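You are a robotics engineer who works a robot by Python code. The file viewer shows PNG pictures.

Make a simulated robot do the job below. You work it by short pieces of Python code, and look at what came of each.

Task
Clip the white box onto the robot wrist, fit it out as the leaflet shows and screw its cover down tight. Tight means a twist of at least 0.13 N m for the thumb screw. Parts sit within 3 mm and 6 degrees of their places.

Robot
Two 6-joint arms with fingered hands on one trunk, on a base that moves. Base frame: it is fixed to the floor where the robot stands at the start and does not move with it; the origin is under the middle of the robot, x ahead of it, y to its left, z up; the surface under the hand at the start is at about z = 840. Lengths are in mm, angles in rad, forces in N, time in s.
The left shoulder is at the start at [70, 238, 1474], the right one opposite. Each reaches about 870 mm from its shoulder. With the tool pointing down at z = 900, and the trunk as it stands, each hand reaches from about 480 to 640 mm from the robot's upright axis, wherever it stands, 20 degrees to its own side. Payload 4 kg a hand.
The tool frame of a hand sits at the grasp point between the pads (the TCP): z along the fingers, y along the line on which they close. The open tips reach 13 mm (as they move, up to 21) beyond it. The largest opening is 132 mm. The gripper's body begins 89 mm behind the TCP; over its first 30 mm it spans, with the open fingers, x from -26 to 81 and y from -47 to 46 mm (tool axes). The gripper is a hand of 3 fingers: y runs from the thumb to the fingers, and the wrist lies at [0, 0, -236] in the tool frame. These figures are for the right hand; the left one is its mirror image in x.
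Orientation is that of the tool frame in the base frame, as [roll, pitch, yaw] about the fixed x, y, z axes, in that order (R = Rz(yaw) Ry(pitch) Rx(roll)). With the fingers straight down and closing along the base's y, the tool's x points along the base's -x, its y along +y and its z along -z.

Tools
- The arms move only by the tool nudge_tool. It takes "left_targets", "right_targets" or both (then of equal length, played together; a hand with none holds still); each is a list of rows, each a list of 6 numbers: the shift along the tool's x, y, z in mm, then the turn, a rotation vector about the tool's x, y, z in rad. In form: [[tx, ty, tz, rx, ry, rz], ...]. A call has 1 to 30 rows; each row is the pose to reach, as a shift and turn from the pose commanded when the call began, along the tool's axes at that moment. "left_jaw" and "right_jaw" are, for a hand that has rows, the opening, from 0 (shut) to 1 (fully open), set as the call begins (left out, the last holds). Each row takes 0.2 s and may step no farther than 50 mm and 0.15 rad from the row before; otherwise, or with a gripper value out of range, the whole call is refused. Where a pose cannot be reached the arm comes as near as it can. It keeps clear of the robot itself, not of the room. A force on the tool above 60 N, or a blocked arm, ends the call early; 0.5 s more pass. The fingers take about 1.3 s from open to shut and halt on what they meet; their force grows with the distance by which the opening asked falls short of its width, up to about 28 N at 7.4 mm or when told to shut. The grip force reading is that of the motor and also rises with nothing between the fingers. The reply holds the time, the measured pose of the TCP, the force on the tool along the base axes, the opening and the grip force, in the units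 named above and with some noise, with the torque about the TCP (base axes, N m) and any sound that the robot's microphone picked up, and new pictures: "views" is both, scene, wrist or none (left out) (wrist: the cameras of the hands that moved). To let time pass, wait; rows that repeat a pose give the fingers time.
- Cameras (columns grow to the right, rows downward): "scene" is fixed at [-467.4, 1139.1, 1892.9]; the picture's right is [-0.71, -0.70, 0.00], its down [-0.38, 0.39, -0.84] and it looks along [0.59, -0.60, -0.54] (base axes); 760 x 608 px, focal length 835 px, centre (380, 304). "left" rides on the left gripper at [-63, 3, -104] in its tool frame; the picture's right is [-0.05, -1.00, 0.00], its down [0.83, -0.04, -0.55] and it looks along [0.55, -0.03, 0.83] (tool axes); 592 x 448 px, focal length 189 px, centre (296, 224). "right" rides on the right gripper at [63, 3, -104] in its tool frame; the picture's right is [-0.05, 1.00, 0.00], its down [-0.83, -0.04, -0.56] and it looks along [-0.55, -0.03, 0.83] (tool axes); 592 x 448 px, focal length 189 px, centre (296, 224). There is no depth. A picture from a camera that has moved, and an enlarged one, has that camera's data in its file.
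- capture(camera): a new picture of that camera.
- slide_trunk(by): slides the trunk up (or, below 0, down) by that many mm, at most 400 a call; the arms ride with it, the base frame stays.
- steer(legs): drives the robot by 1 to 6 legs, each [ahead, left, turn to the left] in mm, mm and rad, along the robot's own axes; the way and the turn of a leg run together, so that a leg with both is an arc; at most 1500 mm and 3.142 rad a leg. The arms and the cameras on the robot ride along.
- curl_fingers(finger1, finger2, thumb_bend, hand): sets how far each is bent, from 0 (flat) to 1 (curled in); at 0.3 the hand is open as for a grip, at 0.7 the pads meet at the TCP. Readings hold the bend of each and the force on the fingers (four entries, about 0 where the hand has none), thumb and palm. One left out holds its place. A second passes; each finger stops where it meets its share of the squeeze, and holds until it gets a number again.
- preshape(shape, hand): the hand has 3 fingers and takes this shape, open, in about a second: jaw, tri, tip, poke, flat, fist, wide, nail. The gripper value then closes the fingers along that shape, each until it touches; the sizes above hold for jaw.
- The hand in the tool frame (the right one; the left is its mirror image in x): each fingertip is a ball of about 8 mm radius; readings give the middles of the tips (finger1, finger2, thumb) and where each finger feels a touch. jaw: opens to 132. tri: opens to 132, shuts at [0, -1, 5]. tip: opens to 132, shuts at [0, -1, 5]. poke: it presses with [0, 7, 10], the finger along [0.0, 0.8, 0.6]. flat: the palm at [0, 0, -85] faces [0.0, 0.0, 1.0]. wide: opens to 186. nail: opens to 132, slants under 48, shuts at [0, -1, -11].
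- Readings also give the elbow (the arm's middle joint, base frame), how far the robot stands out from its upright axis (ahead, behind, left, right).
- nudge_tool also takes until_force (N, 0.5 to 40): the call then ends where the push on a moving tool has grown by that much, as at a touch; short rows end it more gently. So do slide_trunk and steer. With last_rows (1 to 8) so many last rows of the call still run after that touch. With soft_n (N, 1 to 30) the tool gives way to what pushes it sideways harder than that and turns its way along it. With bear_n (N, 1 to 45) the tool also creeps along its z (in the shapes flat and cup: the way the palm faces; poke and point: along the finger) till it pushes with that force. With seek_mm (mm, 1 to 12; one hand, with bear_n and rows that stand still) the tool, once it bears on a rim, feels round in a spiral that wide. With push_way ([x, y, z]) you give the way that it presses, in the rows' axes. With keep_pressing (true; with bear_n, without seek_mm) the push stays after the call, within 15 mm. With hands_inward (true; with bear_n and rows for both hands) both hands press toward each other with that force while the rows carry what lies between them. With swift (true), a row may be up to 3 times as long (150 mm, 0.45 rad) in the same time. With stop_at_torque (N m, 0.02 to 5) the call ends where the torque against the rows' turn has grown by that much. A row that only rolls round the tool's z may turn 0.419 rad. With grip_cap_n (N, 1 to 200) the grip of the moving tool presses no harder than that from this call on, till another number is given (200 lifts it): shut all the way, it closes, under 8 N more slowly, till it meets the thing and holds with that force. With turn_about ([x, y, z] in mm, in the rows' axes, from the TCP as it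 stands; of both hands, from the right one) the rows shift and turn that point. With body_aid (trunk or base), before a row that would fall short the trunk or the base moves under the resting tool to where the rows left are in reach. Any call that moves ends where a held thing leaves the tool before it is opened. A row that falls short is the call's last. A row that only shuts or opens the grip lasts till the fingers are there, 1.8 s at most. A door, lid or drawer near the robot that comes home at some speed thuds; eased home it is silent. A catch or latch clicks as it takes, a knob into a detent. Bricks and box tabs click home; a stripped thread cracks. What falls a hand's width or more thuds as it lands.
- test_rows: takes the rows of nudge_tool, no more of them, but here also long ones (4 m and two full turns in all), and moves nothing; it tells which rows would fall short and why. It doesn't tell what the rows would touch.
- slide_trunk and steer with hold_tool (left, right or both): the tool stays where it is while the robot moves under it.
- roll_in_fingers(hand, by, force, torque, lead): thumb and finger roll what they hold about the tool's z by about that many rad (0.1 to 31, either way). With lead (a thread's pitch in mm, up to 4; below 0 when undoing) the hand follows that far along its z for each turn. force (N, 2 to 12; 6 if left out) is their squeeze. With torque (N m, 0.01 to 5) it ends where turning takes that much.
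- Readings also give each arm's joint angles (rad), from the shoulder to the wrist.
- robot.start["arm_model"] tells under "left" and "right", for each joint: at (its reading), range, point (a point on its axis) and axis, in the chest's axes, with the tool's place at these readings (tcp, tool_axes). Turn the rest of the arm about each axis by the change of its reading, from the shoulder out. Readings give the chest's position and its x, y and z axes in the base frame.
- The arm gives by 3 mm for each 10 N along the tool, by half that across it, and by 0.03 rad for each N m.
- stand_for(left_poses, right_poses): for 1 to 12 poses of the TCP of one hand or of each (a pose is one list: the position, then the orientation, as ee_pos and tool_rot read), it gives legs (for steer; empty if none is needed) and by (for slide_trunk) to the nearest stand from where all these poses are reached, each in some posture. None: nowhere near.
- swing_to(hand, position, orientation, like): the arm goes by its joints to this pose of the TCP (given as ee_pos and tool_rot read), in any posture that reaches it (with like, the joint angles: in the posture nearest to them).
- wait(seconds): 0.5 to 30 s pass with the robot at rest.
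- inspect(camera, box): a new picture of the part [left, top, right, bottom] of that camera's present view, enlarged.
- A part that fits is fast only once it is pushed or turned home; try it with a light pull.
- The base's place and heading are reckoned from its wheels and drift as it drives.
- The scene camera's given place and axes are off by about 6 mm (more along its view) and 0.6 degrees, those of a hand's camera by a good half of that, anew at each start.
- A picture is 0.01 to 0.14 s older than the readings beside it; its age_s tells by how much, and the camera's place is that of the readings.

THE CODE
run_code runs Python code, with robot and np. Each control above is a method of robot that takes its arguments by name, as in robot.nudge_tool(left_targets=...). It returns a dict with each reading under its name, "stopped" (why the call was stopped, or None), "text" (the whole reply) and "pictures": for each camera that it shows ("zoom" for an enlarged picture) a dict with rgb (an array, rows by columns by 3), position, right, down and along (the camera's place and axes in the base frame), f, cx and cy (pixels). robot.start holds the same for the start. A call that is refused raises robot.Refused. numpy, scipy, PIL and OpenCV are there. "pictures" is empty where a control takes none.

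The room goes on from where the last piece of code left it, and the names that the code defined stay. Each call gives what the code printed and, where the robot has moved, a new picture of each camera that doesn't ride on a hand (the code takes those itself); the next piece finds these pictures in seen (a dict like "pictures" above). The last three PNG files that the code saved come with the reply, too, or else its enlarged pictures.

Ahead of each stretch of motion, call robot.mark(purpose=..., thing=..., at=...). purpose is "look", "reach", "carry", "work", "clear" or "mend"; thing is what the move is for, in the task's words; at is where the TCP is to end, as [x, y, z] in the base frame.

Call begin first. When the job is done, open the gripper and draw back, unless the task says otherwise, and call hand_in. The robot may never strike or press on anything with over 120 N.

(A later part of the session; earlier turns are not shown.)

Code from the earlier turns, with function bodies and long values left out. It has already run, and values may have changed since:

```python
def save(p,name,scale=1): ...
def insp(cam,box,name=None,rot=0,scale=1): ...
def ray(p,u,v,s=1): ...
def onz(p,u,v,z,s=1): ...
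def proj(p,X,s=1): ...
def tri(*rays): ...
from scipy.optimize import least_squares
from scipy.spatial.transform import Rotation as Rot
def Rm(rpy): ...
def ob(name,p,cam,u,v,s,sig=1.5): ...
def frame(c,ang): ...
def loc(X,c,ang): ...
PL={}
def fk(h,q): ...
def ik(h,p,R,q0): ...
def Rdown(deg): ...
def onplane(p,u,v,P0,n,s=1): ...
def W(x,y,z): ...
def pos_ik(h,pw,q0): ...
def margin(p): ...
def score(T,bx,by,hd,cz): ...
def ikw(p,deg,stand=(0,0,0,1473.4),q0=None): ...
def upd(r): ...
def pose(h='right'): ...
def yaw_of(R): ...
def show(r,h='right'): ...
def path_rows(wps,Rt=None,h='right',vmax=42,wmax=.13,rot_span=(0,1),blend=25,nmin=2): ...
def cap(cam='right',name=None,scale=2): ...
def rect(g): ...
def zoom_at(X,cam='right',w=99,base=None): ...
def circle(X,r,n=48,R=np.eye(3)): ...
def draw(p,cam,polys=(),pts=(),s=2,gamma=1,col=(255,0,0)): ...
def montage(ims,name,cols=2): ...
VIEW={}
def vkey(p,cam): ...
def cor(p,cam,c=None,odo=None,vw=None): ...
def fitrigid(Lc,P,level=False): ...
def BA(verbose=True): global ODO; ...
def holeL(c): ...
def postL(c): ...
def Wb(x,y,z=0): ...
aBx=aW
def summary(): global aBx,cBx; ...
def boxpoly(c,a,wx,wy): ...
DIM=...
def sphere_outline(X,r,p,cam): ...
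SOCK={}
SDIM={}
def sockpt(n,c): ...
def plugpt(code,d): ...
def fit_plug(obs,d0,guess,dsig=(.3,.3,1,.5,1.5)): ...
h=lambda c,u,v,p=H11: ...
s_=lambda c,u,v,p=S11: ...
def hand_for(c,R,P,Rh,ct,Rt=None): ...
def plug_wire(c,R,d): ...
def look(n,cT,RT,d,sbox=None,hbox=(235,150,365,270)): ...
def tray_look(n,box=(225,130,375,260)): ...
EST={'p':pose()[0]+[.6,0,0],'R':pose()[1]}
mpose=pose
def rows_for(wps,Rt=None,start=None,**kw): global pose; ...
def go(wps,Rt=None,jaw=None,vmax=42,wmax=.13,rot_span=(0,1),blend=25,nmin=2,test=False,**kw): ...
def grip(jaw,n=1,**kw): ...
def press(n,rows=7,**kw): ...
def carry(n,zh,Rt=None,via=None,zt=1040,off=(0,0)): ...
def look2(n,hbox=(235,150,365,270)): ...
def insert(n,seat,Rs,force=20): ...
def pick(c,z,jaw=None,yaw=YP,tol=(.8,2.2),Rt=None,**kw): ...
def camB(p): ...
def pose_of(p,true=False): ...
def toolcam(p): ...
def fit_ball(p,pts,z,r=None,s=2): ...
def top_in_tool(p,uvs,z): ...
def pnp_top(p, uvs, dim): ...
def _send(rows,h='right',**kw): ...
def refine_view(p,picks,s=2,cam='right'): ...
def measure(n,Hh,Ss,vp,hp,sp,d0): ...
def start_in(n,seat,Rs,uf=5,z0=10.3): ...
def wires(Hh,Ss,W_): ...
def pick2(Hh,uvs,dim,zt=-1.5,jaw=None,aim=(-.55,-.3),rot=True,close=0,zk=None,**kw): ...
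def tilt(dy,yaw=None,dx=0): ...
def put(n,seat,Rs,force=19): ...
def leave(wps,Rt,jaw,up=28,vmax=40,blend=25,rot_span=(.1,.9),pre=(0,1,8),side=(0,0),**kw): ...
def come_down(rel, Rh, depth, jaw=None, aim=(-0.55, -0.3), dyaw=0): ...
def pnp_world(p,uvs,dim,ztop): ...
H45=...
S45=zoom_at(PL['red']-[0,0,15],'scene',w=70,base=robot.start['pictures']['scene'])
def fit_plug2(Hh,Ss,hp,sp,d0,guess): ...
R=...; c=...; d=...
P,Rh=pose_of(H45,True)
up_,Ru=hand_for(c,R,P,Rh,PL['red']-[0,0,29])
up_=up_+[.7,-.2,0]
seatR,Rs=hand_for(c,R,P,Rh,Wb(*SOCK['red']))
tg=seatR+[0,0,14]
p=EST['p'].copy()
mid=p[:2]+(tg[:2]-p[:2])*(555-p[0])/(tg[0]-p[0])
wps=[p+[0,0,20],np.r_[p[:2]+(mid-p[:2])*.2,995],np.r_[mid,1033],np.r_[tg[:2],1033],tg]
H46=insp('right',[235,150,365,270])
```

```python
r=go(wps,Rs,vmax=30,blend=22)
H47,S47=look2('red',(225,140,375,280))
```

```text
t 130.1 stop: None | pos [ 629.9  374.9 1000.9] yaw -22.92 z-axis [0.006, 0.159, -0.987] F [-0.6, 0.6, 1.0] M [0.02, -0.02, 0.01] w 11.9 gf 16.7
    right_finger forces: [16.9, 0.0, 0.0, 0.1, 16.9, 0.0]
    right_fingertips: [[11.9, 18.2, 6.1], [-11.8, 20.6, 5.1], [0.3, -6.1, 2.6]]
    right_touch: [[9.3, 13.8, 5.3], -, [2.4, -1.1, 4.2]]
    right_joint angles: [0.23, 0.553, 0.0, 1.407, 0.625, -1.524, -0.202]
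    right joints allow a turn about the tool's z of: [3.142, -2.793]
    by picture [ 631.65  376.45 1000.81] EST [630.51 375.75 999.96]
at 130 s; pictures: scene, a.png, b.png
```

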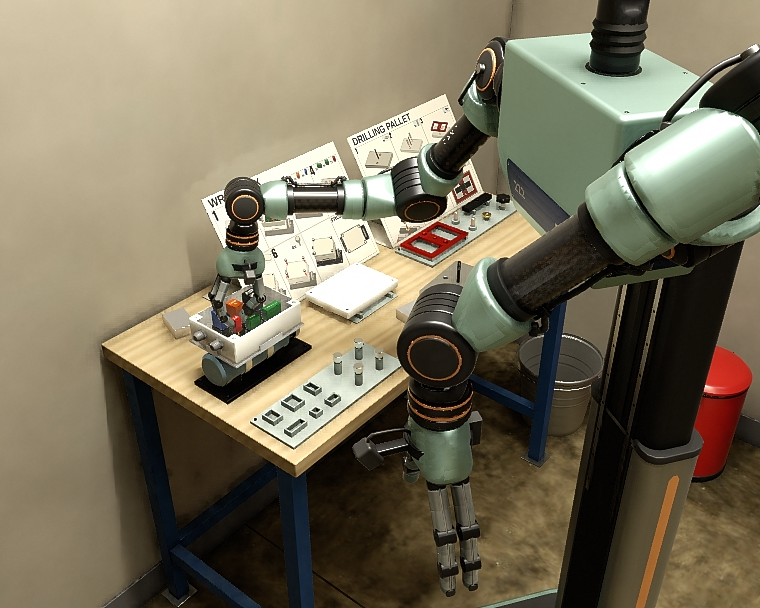

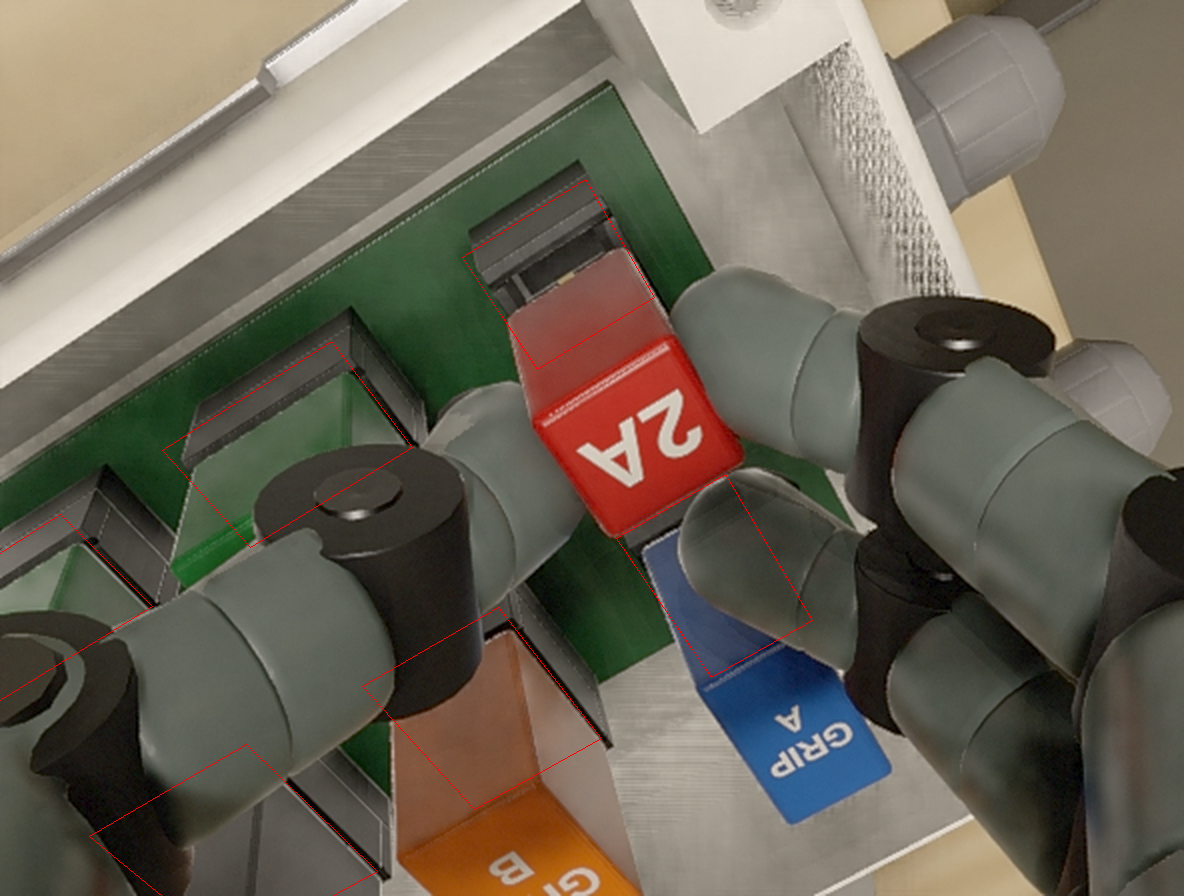

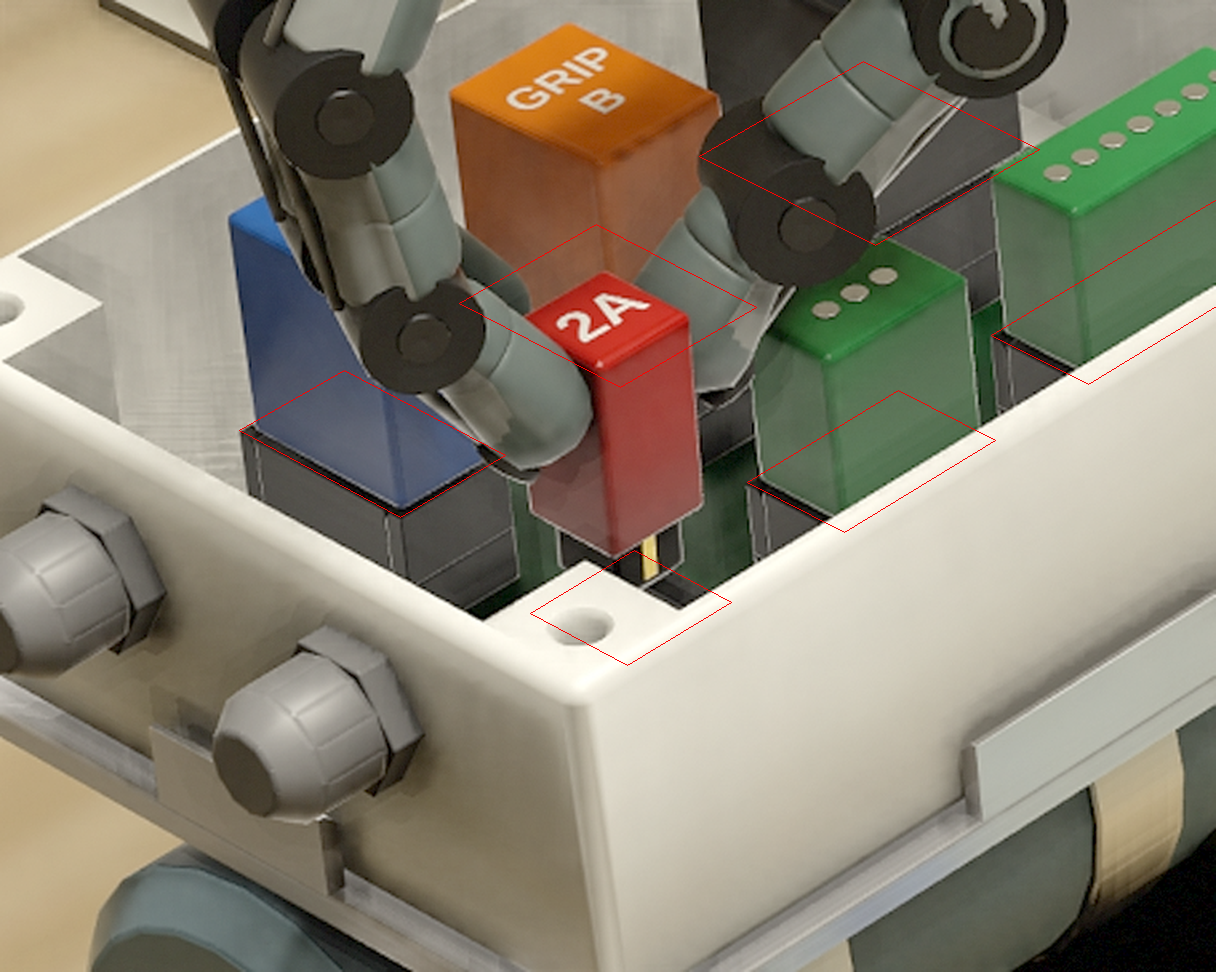

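```python
seat,Rs=measure('red',H47,S47,[('post','nl',701,133),('red','nl',598,194),('red','nr',479,271),('gsmall','nl',345,353),('gsmall','nr',181,462),('orange','fl',611,748),('black','fl',386,879)],
 [('t_nl',670,330),('t_fl',748,460),('t_fr',613,541),('t_nr',529,421),('b_nl',627,245),('b_nr',506,319)],
 [('t_nl',599,370),('t_nr',689,317),('t_fr',606,268),('b_nl',612,558),('b_nr',703,506),('b_fl',530,512),('f_nr',684,560),('f_fl',560,562)],(15.4,15.4,29.2,2.45,9))
print(Rs[:,2],yaw_of(Rs))
```

```text
view [-1.56 -1.31 -1.04] [ 0.05 -0.02 -0.09] res [-0.88 -1.22  1.09  0.12 -1.55  0.24  1.95  1.54 -3.24 -0.22  0.6  -0.73  1.97 -0.28]
true pose [ 629.37  375.76 1000.77] EST [630.51 375.75 999.96]
dims [15.49 15.49 29.16  2.29  8.35] tilt deg [ 0.51 -1.94  0.29] maxres px 4.578315540261201
shoulder vs socket [ 0.4   0.34 15.56] foot [0.68 0.42 7.22] top in tool [ 5.14  6.85 -1.46]
seat [629.83 375.69 985.25] shift [  0.46  -0.07 -15.52]
[-0.03  0.14 -0.99] -23.210900650467725
at 130 s; pictures: none, as the robot has not moved
```

```python
go([seat+[0,0,10.5],seat+[0,0,0]],Rs,vmax=2.8,blend=1,rot_span=(0,.3),until_force=5)
print(loc(EST['p'],seat,aBx))
H48,S48=look2('red',(225,140,375,280))
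```

```text
t 132.2 stop: stopped in row 8 (right hand): the force on the tool changed by as much as was asked; the commanded pose now lies on the row's line, as far along as the tool got | pos [630.4 375.4 991.3] yaw -23.05 z-axis [-0.029, 0.141, -0.99] F [-0.7, -0.8, 1.3] M [0.0, -0.01, -0.03] w 11.9 gf 16.7
    right_finger forces: [16.7, 0.0, 0.0, 0.0, 16.6, 0.1]
    right_fingertips: [[12.5, 19.3, 6.0], [-11.8, 20.6, 5.1], [0.3, -6.1, 2.6]]
    right_touch: [[8.3, 13.5, 4.6], -, [3.3, 0.7, 3.7]]
    right_joint angles: [0.264, 0.536, 0.0, 1.335, 0.621, -1.532, -0.234]
    right joints allow a turn about the tool's z of: [3.142, -2.618]
    stopped in row 8 (right hand): the force on the tool changed by as much as was asked; the commanded pose now lies on the row's line, as far along as the tool got
    by picture [630.75 375.89 990.19] EST [630.68 375.76 990.07]
[0.85 0.   4.82]
at 132 s; pictures: scene, a.png, b.png
```

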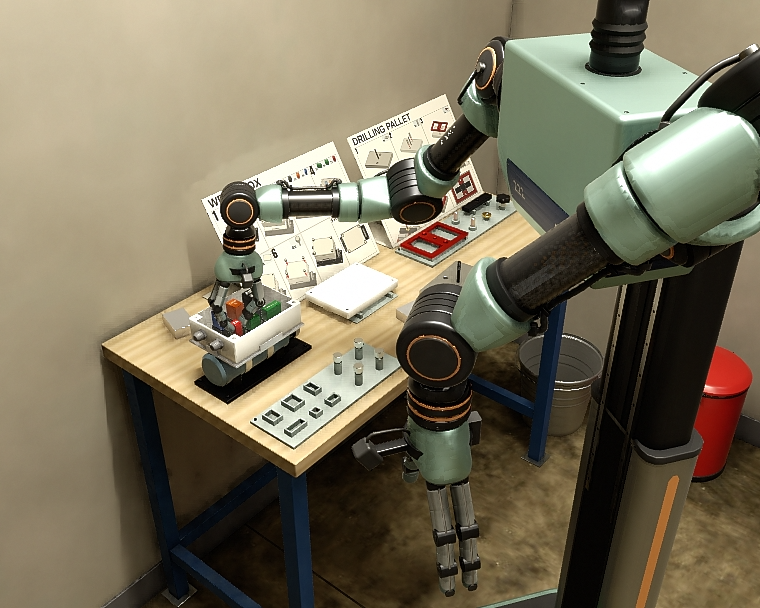

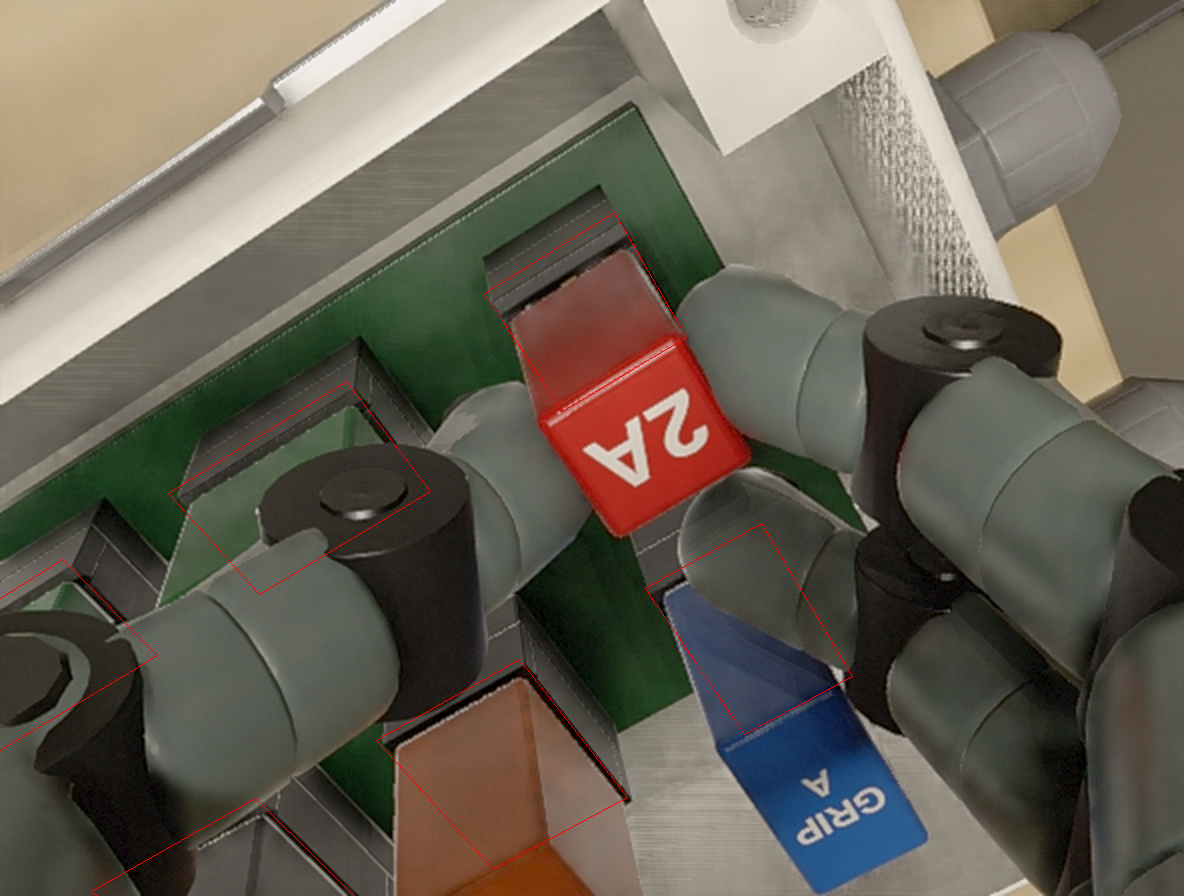

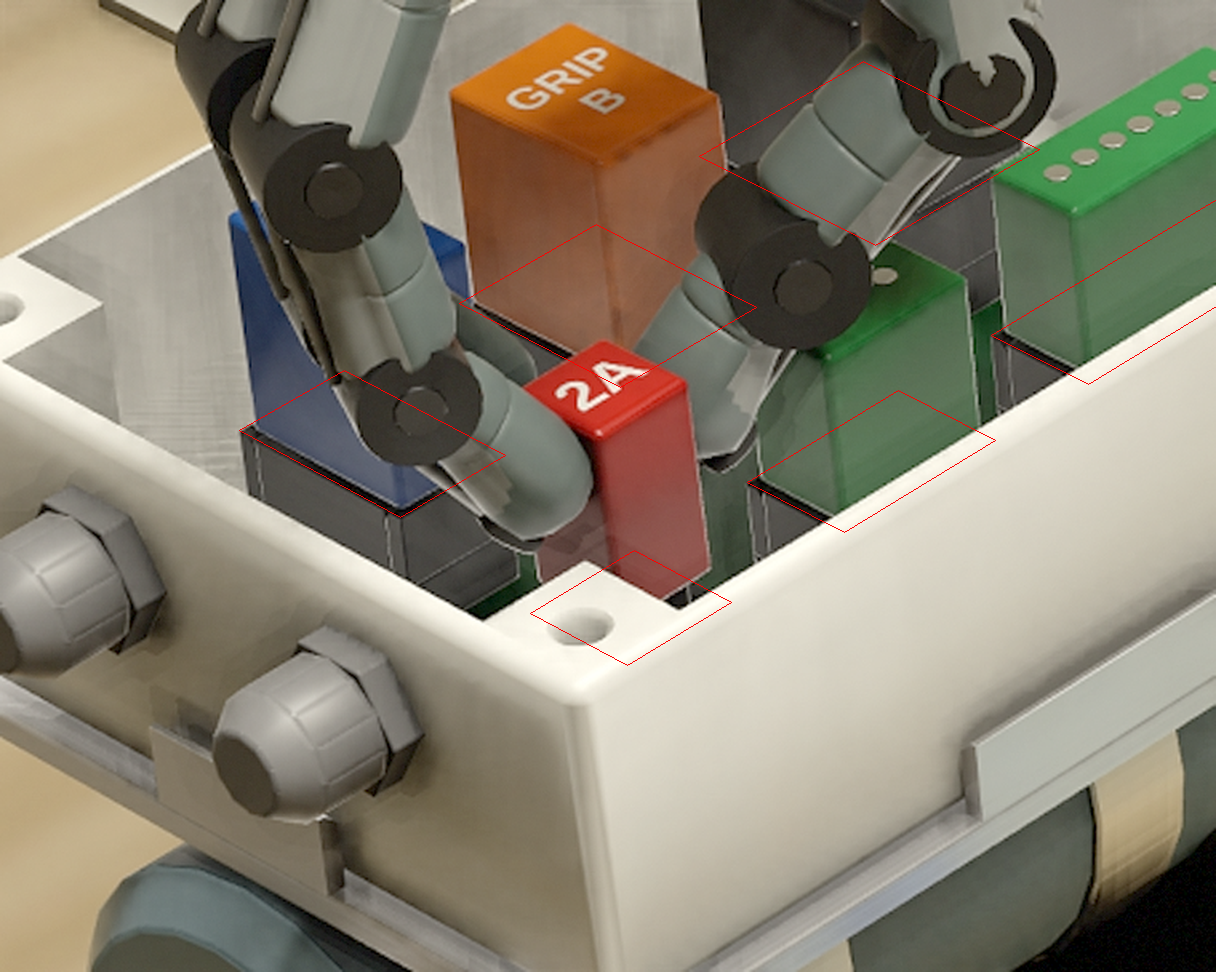

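```python
robot.mark(purpose='work',thing='red fuse',at=[float(x) for x in seat])
r=press(15,6);print(mpose()[0][2]-seat[2])
H49,S49=look2('red',(225,140,375,280))
```

```text
t 133.6 stop: None | pos [630.6 375.2 984.4] yaw -23.07 z-axis [-0.023, 0.147, -0.989] F [0.6, -2.9, 15.2] M [0.12, 0.03, -0.04] w 11.7 gf 19.8
    right_mean force: [0.43, -0.55, 8.73]
    right_finger forces: [18.2, 0.1, 0.1, 0.0, 21.3, 0.0]
    right_fingertips: [[12.5, 19.3, 6.0], [-11.8, 20.6, 5.1], [0.1, -4.9, 2.4]]
    right_touch: [[9.3, 15.4, 4.7], -, [2.5, -0.2, 3.0]]
    right_joint angles: [0.265, 0.527, 0.0, 1.309, 0.614, -1.506, -0.248]
    right joints allow a turn about the tool's z of: [3.142, -2.618]
    heard: snap
    by picture [630.29 374.87 984.88] EST [630.35 375.47 976.74]
-0.8528619676020526
at 134 s; pictures: scene, a.png, b.png
```

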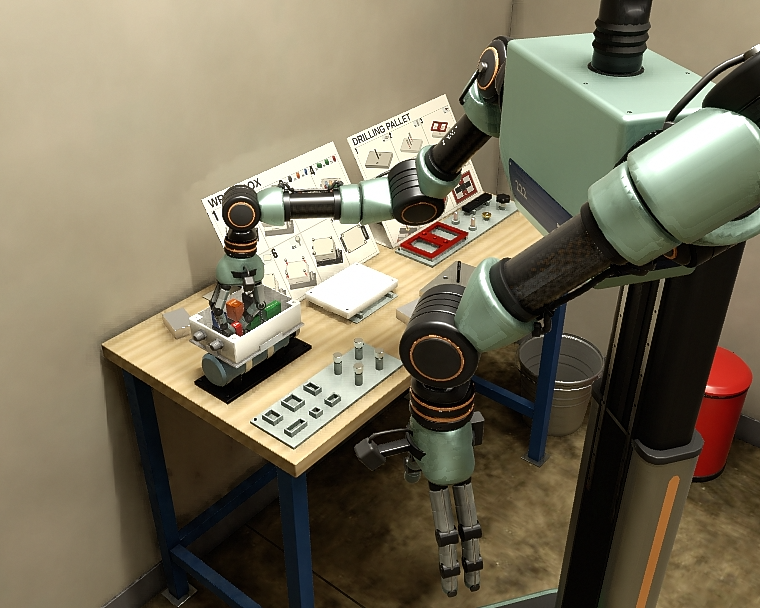

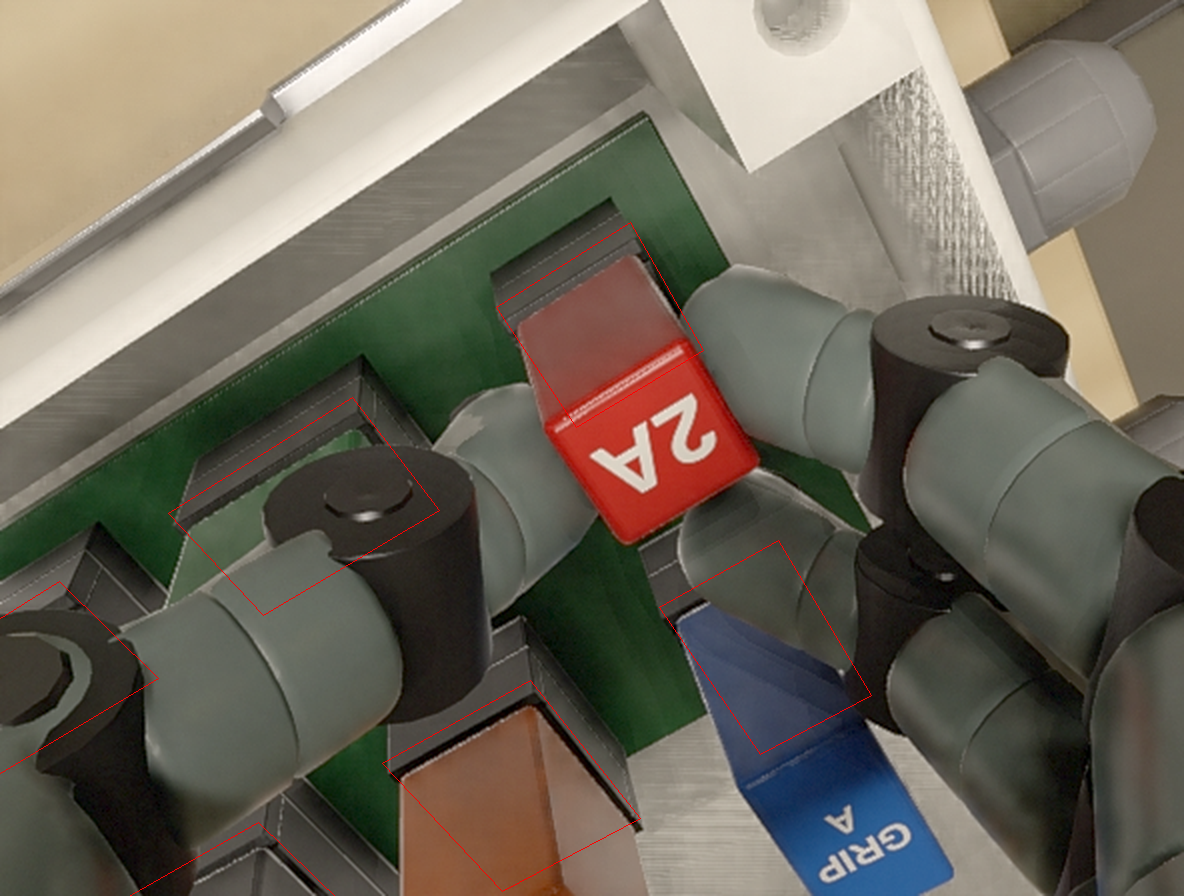

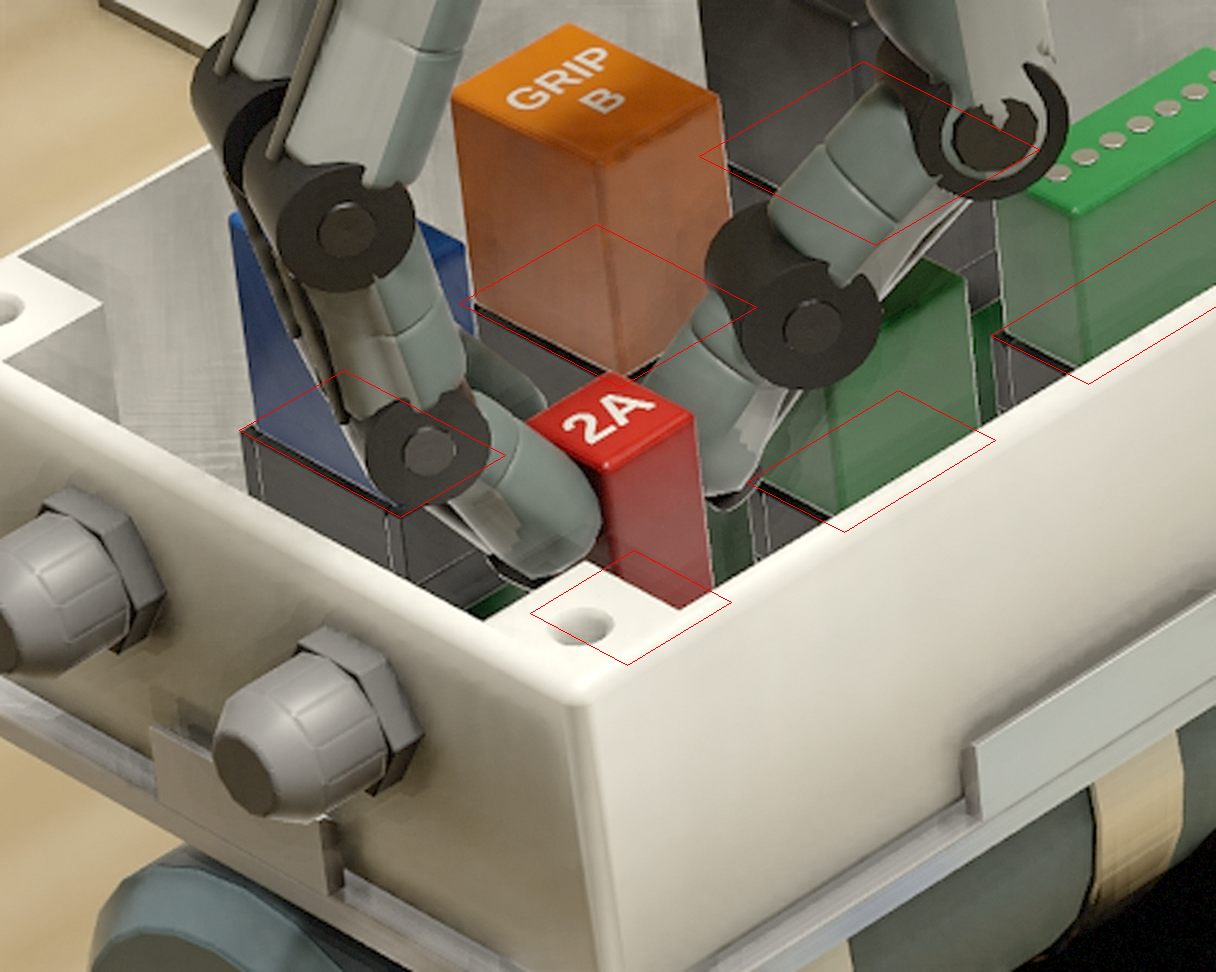

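```python
import inspect as _ins
h=cap('right','a.png')
s=insp('scene',[185,275,325,385],'b.png')
c=cap('scene','c.png',scale=1.5)
print(SOCK,SDIM)
```

```text
{'red': array([-27.97,  49.86, -26.11]), 'blue': array([ 24.99,  45.93, -26.11]), 'gsmall': array([-27.9 ,   7.86, -26.11]), 'orange': array([ 24.99,   4.82, -26.11]), 'gbig': array([-27.96, -43.17, -26.11]), 'black': array([ 24.99, -42.19, -26.11])} {'red': (np.float64(17.934272942642995), np.float64(17.700531523597995)), 'blue': (np.float64(30.783553231482525), np.float64(17.91715601171436)), 'gsmall': (np.float64(17.964904048325668), np.float64(26.77560561248591)), 'orange': (np.float64(30.8249697031558), np.float64(24.06747747981177)), 'gbig': (np.float64(17.89261208868146), np.float64(41.98554766589942)), 'black': (np.float64(33.86176577689511), np.float64(29.987510059145986))}
at 134 s; pictures: a.png, b.png, c.png
```

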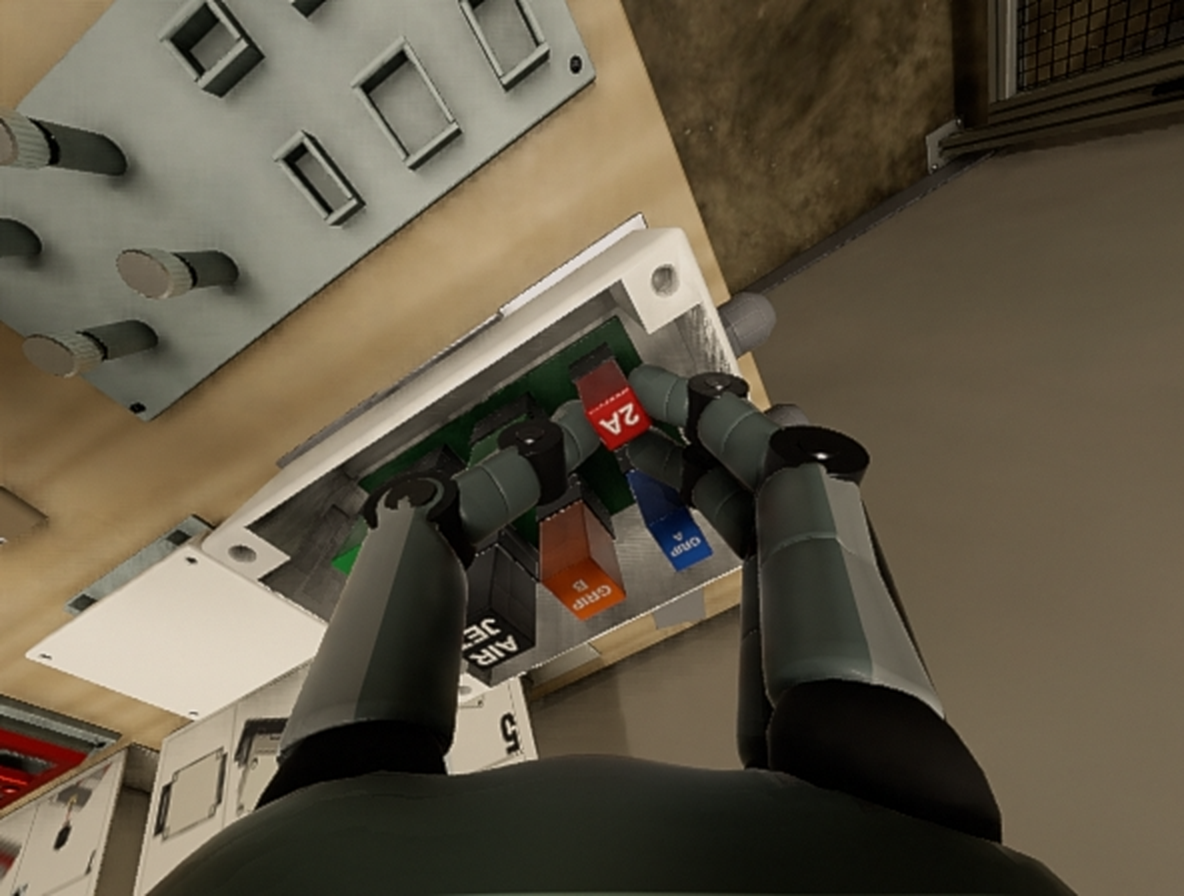

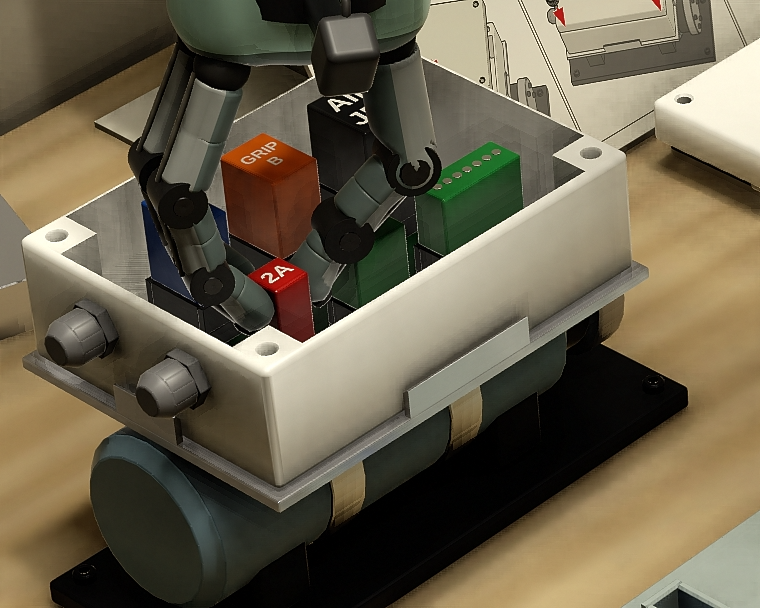

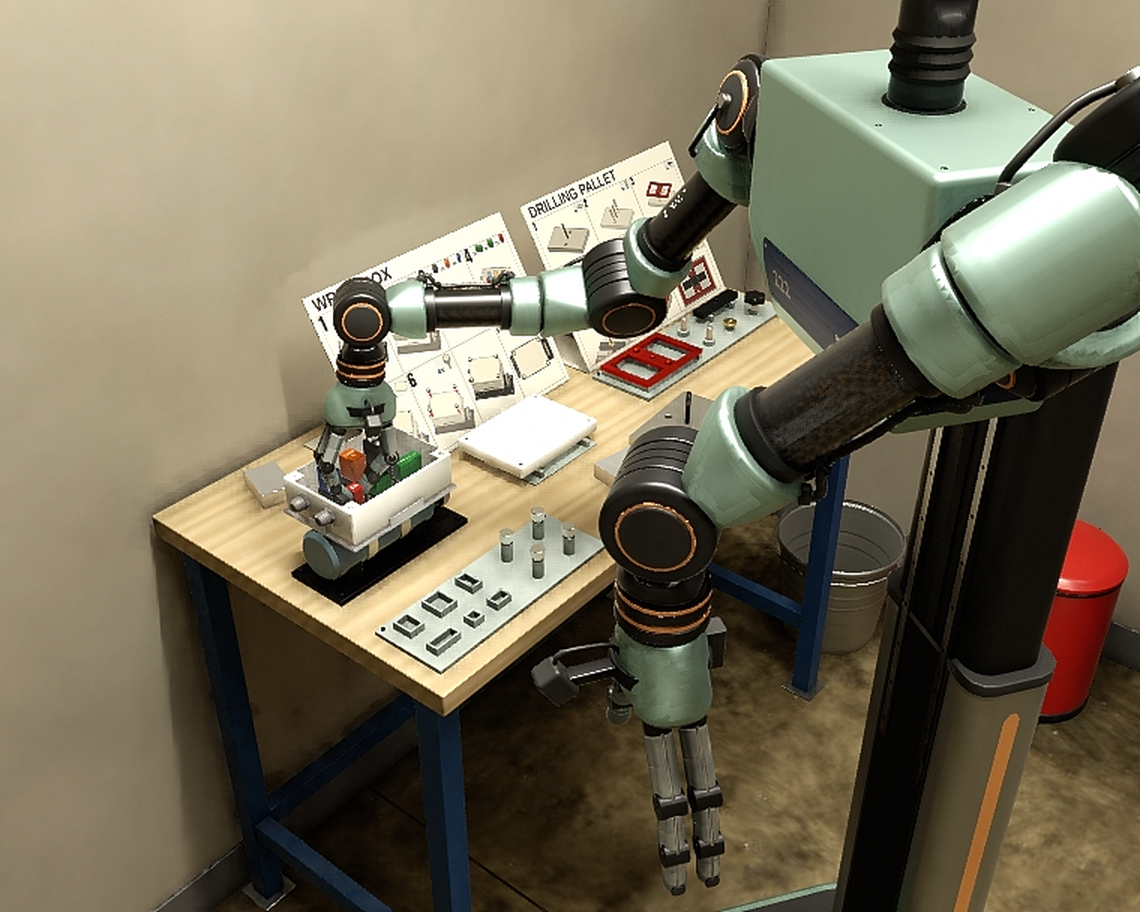

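```python
robot.mark(purpose='clear',thing='red fuse',at=[631,376,1025])
r=_send([np.r_[np.array([0,-.4,7.])@EST['R'],0,0,0]])
print(r['right_fingertips'],r['right_finger forces'])
```

```text
t 134.3 stop: None | pos [629.8 376.4 984.9] yaw -23.16 z-axis [-0.027, 0.141, -0.99] F [0.7, -0.2, 2.5] M [0.06, 0.01, -0.02] w 11.8 gf 17.4
    right_finger forces: [17.6, 0.0, 0.1, 0.1, 16.9, 0.1]
    right_fingertips: [[12.5, 19.3, 6.0], [-11.8, 20.6, 5.1], [-0.5, -5.1, 3.3]]
    right_touch: [[9.2, 14.6, 4.9], -, [2.6, 0.2, 3.1]]
    right_joint angles: [0.258, 0.532, 0.0, 1.325, 0.62, -1.517, -0.239]
    right joints allow a turn about the tool's z of: [3.142, -2.618]
    by picture [629.92 376.06 985.48] EST [630.26 375.3  984.03]
[[12.5, 19.3, 6.0], [-11.8, 20.6, 5.1], [-0.5, -5.1, 3.3]] [17.6, 0.0, 0.1, 0.1, 16.9, 0.1]
at 134 s; pictures: scene
```

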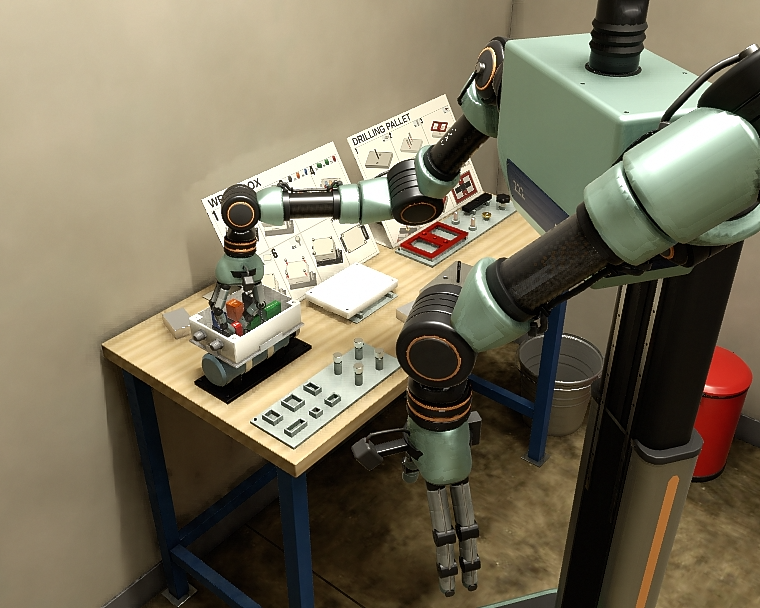

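```python
r=upd(robot.curl_fingers(finger1=.605,thumb_bend=.708,hand='right'));show(r)
h=insp('right',[250,160,380,260],'a.png')
s=insp('scene',[205,300,285,360],'b.png')
```

```text
t 135.5 stop: None | pos [630.8 376.2 985.9] yaw -23.02 z-axis [-0.027, 0.138, -0.99] F [2.3, 2.7, 2.6] M [-0.08, 0.0, 0.01] w 19.5 gf 4.4
    right_mean force: [2.65, 3.28, 3.69]
    right_finger forces: [0.0, 0.0, 0.1, 0.0, 8.6, 0.1]
    right_fingertips: [[11.8, 23.5, 6.0], [-11.8, 20.6, 5.1], [0.6, -8.3, 2.4]]
    right_touch: [-, -, [-1.2, -17.4, -1.4]]
    right_joint angles: [0.262, 0.529, 0.0, 1.323, 0.614, -1.518, -0.241]
at 135 s; pictures: scene, a.png, b.png
```

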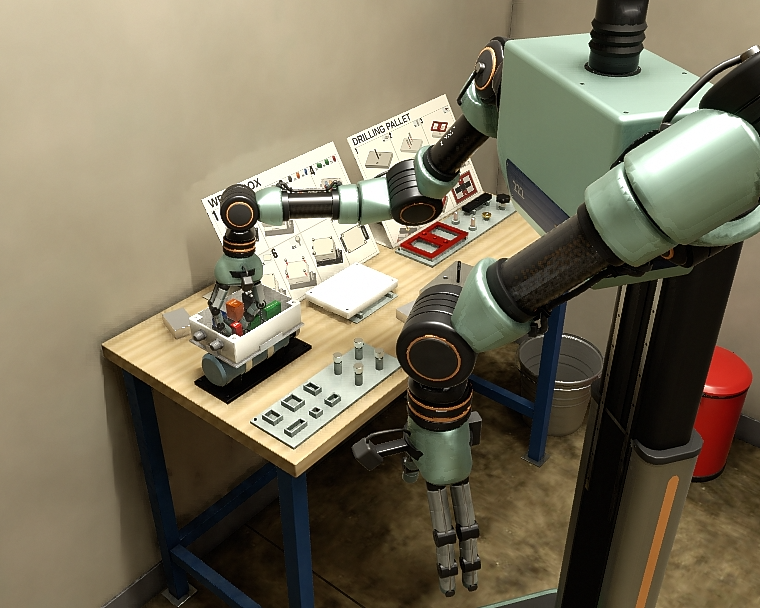

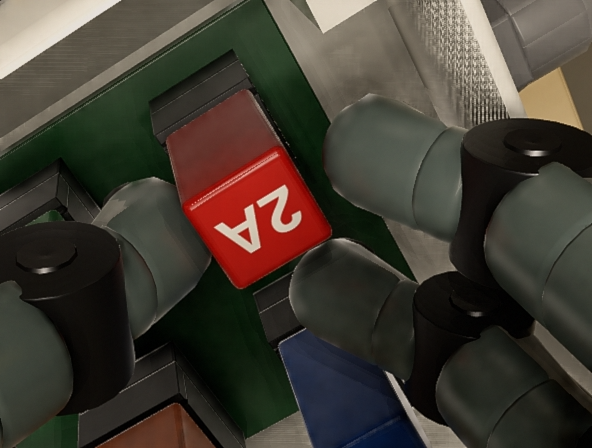

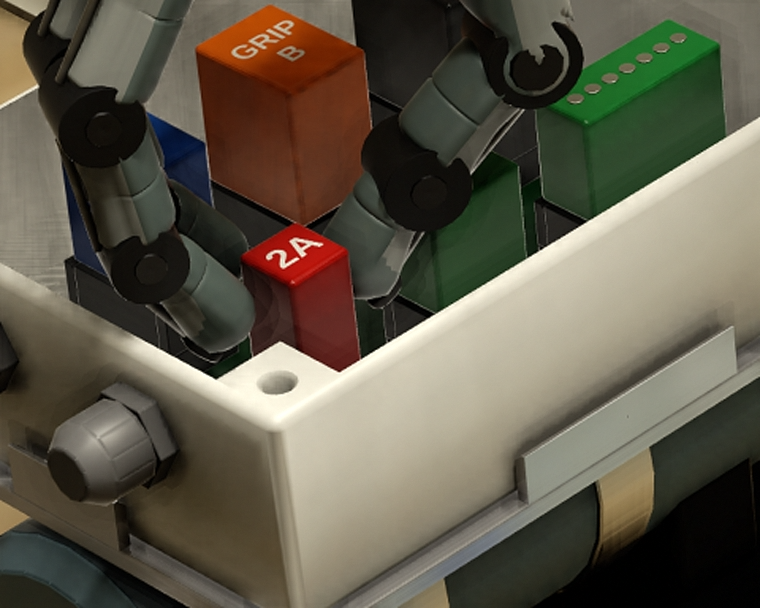

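```python
p0=EST['p'].copy();ty=EST['R'][:,1].copy();ty[2]=0
rows=[np.r_[(ty*.8+[0,0,z])@EST['R'],0,0,0] for z in (5,14,28)]
Rt=Rdown(-35)
rows+=rows_for([np.array([634,366,1036.])],Rt,start=p0+ty*.8+[0,0,28],vmax=25)
print(np.round(rows,2))
r=_send(rows)
h=cap('right','a.png')
s=insp('scene',[185,275,325,385],'b.png')
h2=insp('right',[190,170,390,320],'c.png',scale=2)
```

```text
[[  0.38   1.41  -4.85   0.     0.     0.  ]
 [  1.09   2.54 -13.75   0.     0.     0.  ]
 [  2.19   4.3  -27.59   0.     0.     0.  ]
 [ -0.37   1.89 -40.22   0.06  -0.05   0.11]
 [ -2.93  -0.52 -52.85   0.12  -0.09   0.21]]
t 137.0 stop: None | pos [ 633.9  365.8 1035.3] yaw -34.99 z-axis [-0.0, -0.005, -1.0] F [0.4, 0.5, -0.4] M [0.04, 0.03, 0.02] w 20.4 gf 0.0
    right_finger forces: [0.0, 0.0, 0.1, 0.1, 0.1, 0.0]
    right_fingertips: [[11.8, 23.5, 6.0], [-11.8, 20.6, 5.1], [-0.3, -9.1, 4.0]]
    right_joint angles: [0.335, 0.527, 0.0, 1.403, 0.504, -1.763, 0.014]
    right joints allow a turn about the tool's z of: [2.967, -2.967]
    by picture [ 633.84  365.82 1035.32] EST [ 633.97  365.96 1035.86]
at 137 s; pictures: scene, a.png, b.png, c.png
```

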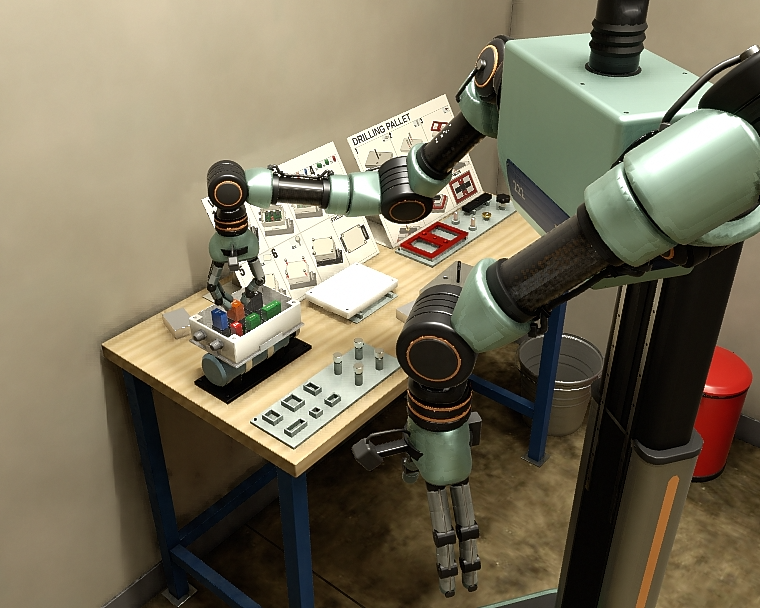

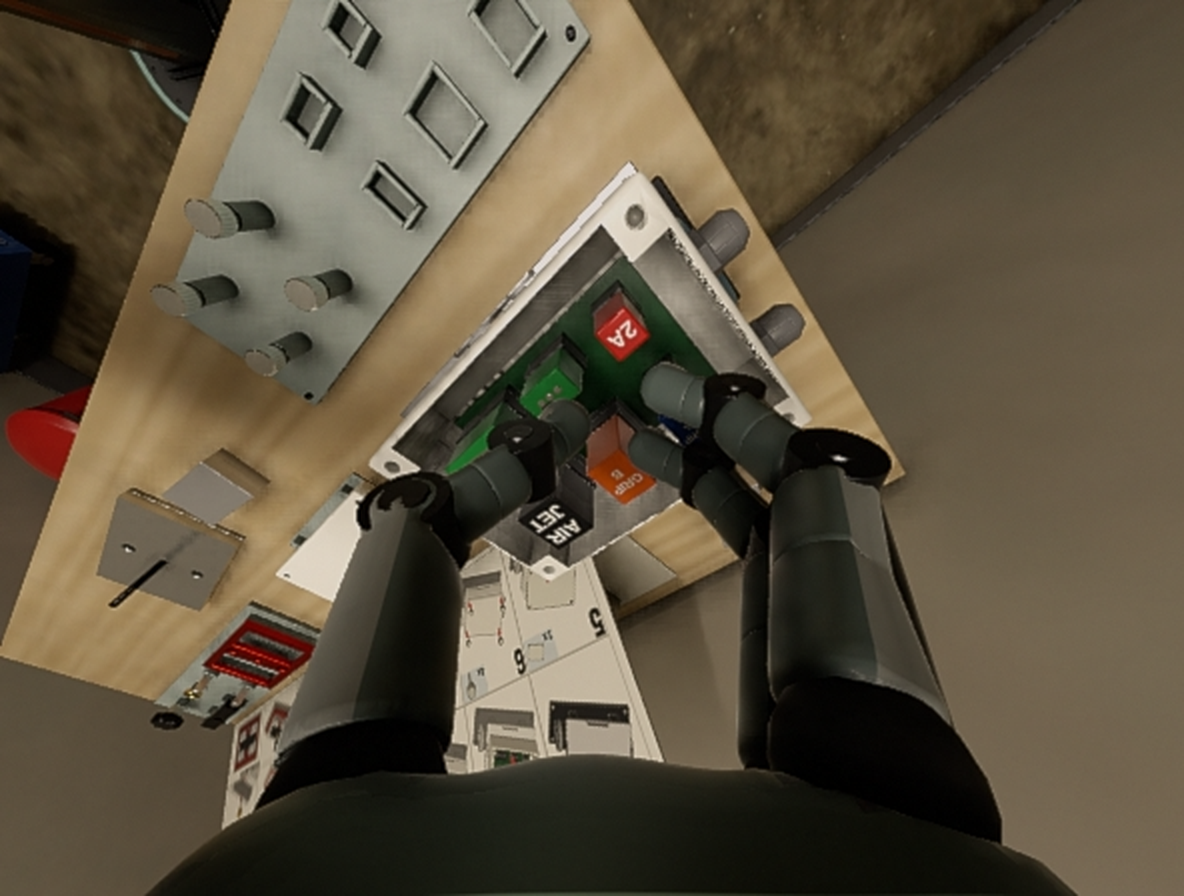

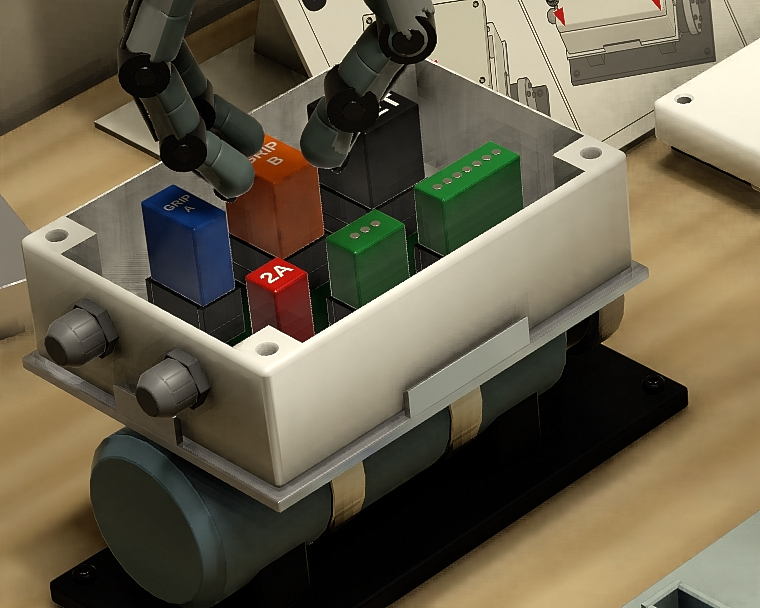

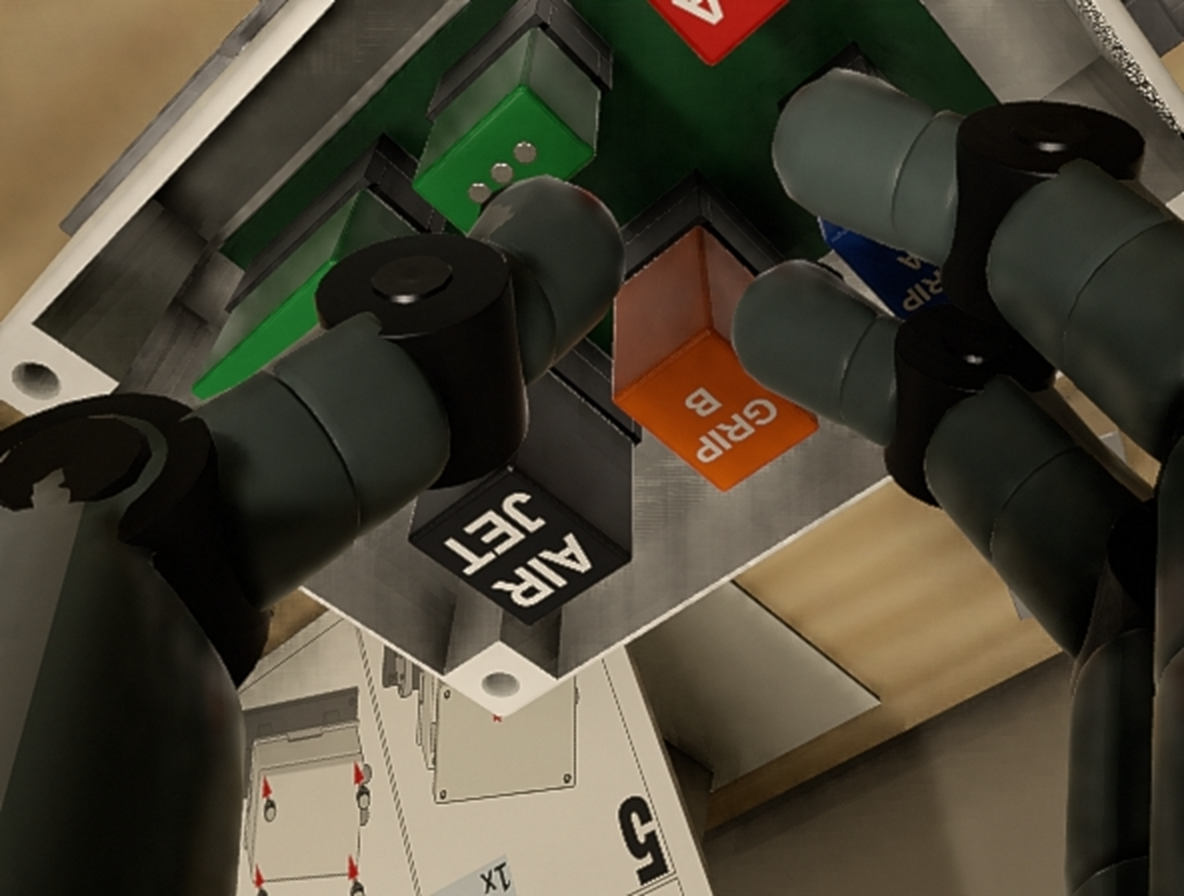

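```python
print(PL)
sb=robot.start['pictures']['scene']
S1=insp('scene',[205,290,285,354])
draw(S1,'scene',[],s=1.8,gamma=.7).save('a.png')
```

```text
{'orange': array([499.06, 413.09, 892.18]), 'black': array([503.66, 358.46, 892.64]), 'blue': array([508.07, 303.69, 892.28]), 'gbig': array([446.2 , 401.42, 884.46]), 'red': array([450.71, 346.94, 888.48]), 'gsmall': array([454.58, 299.18, 884.12])}
at 137 s; pictures: a.png
```

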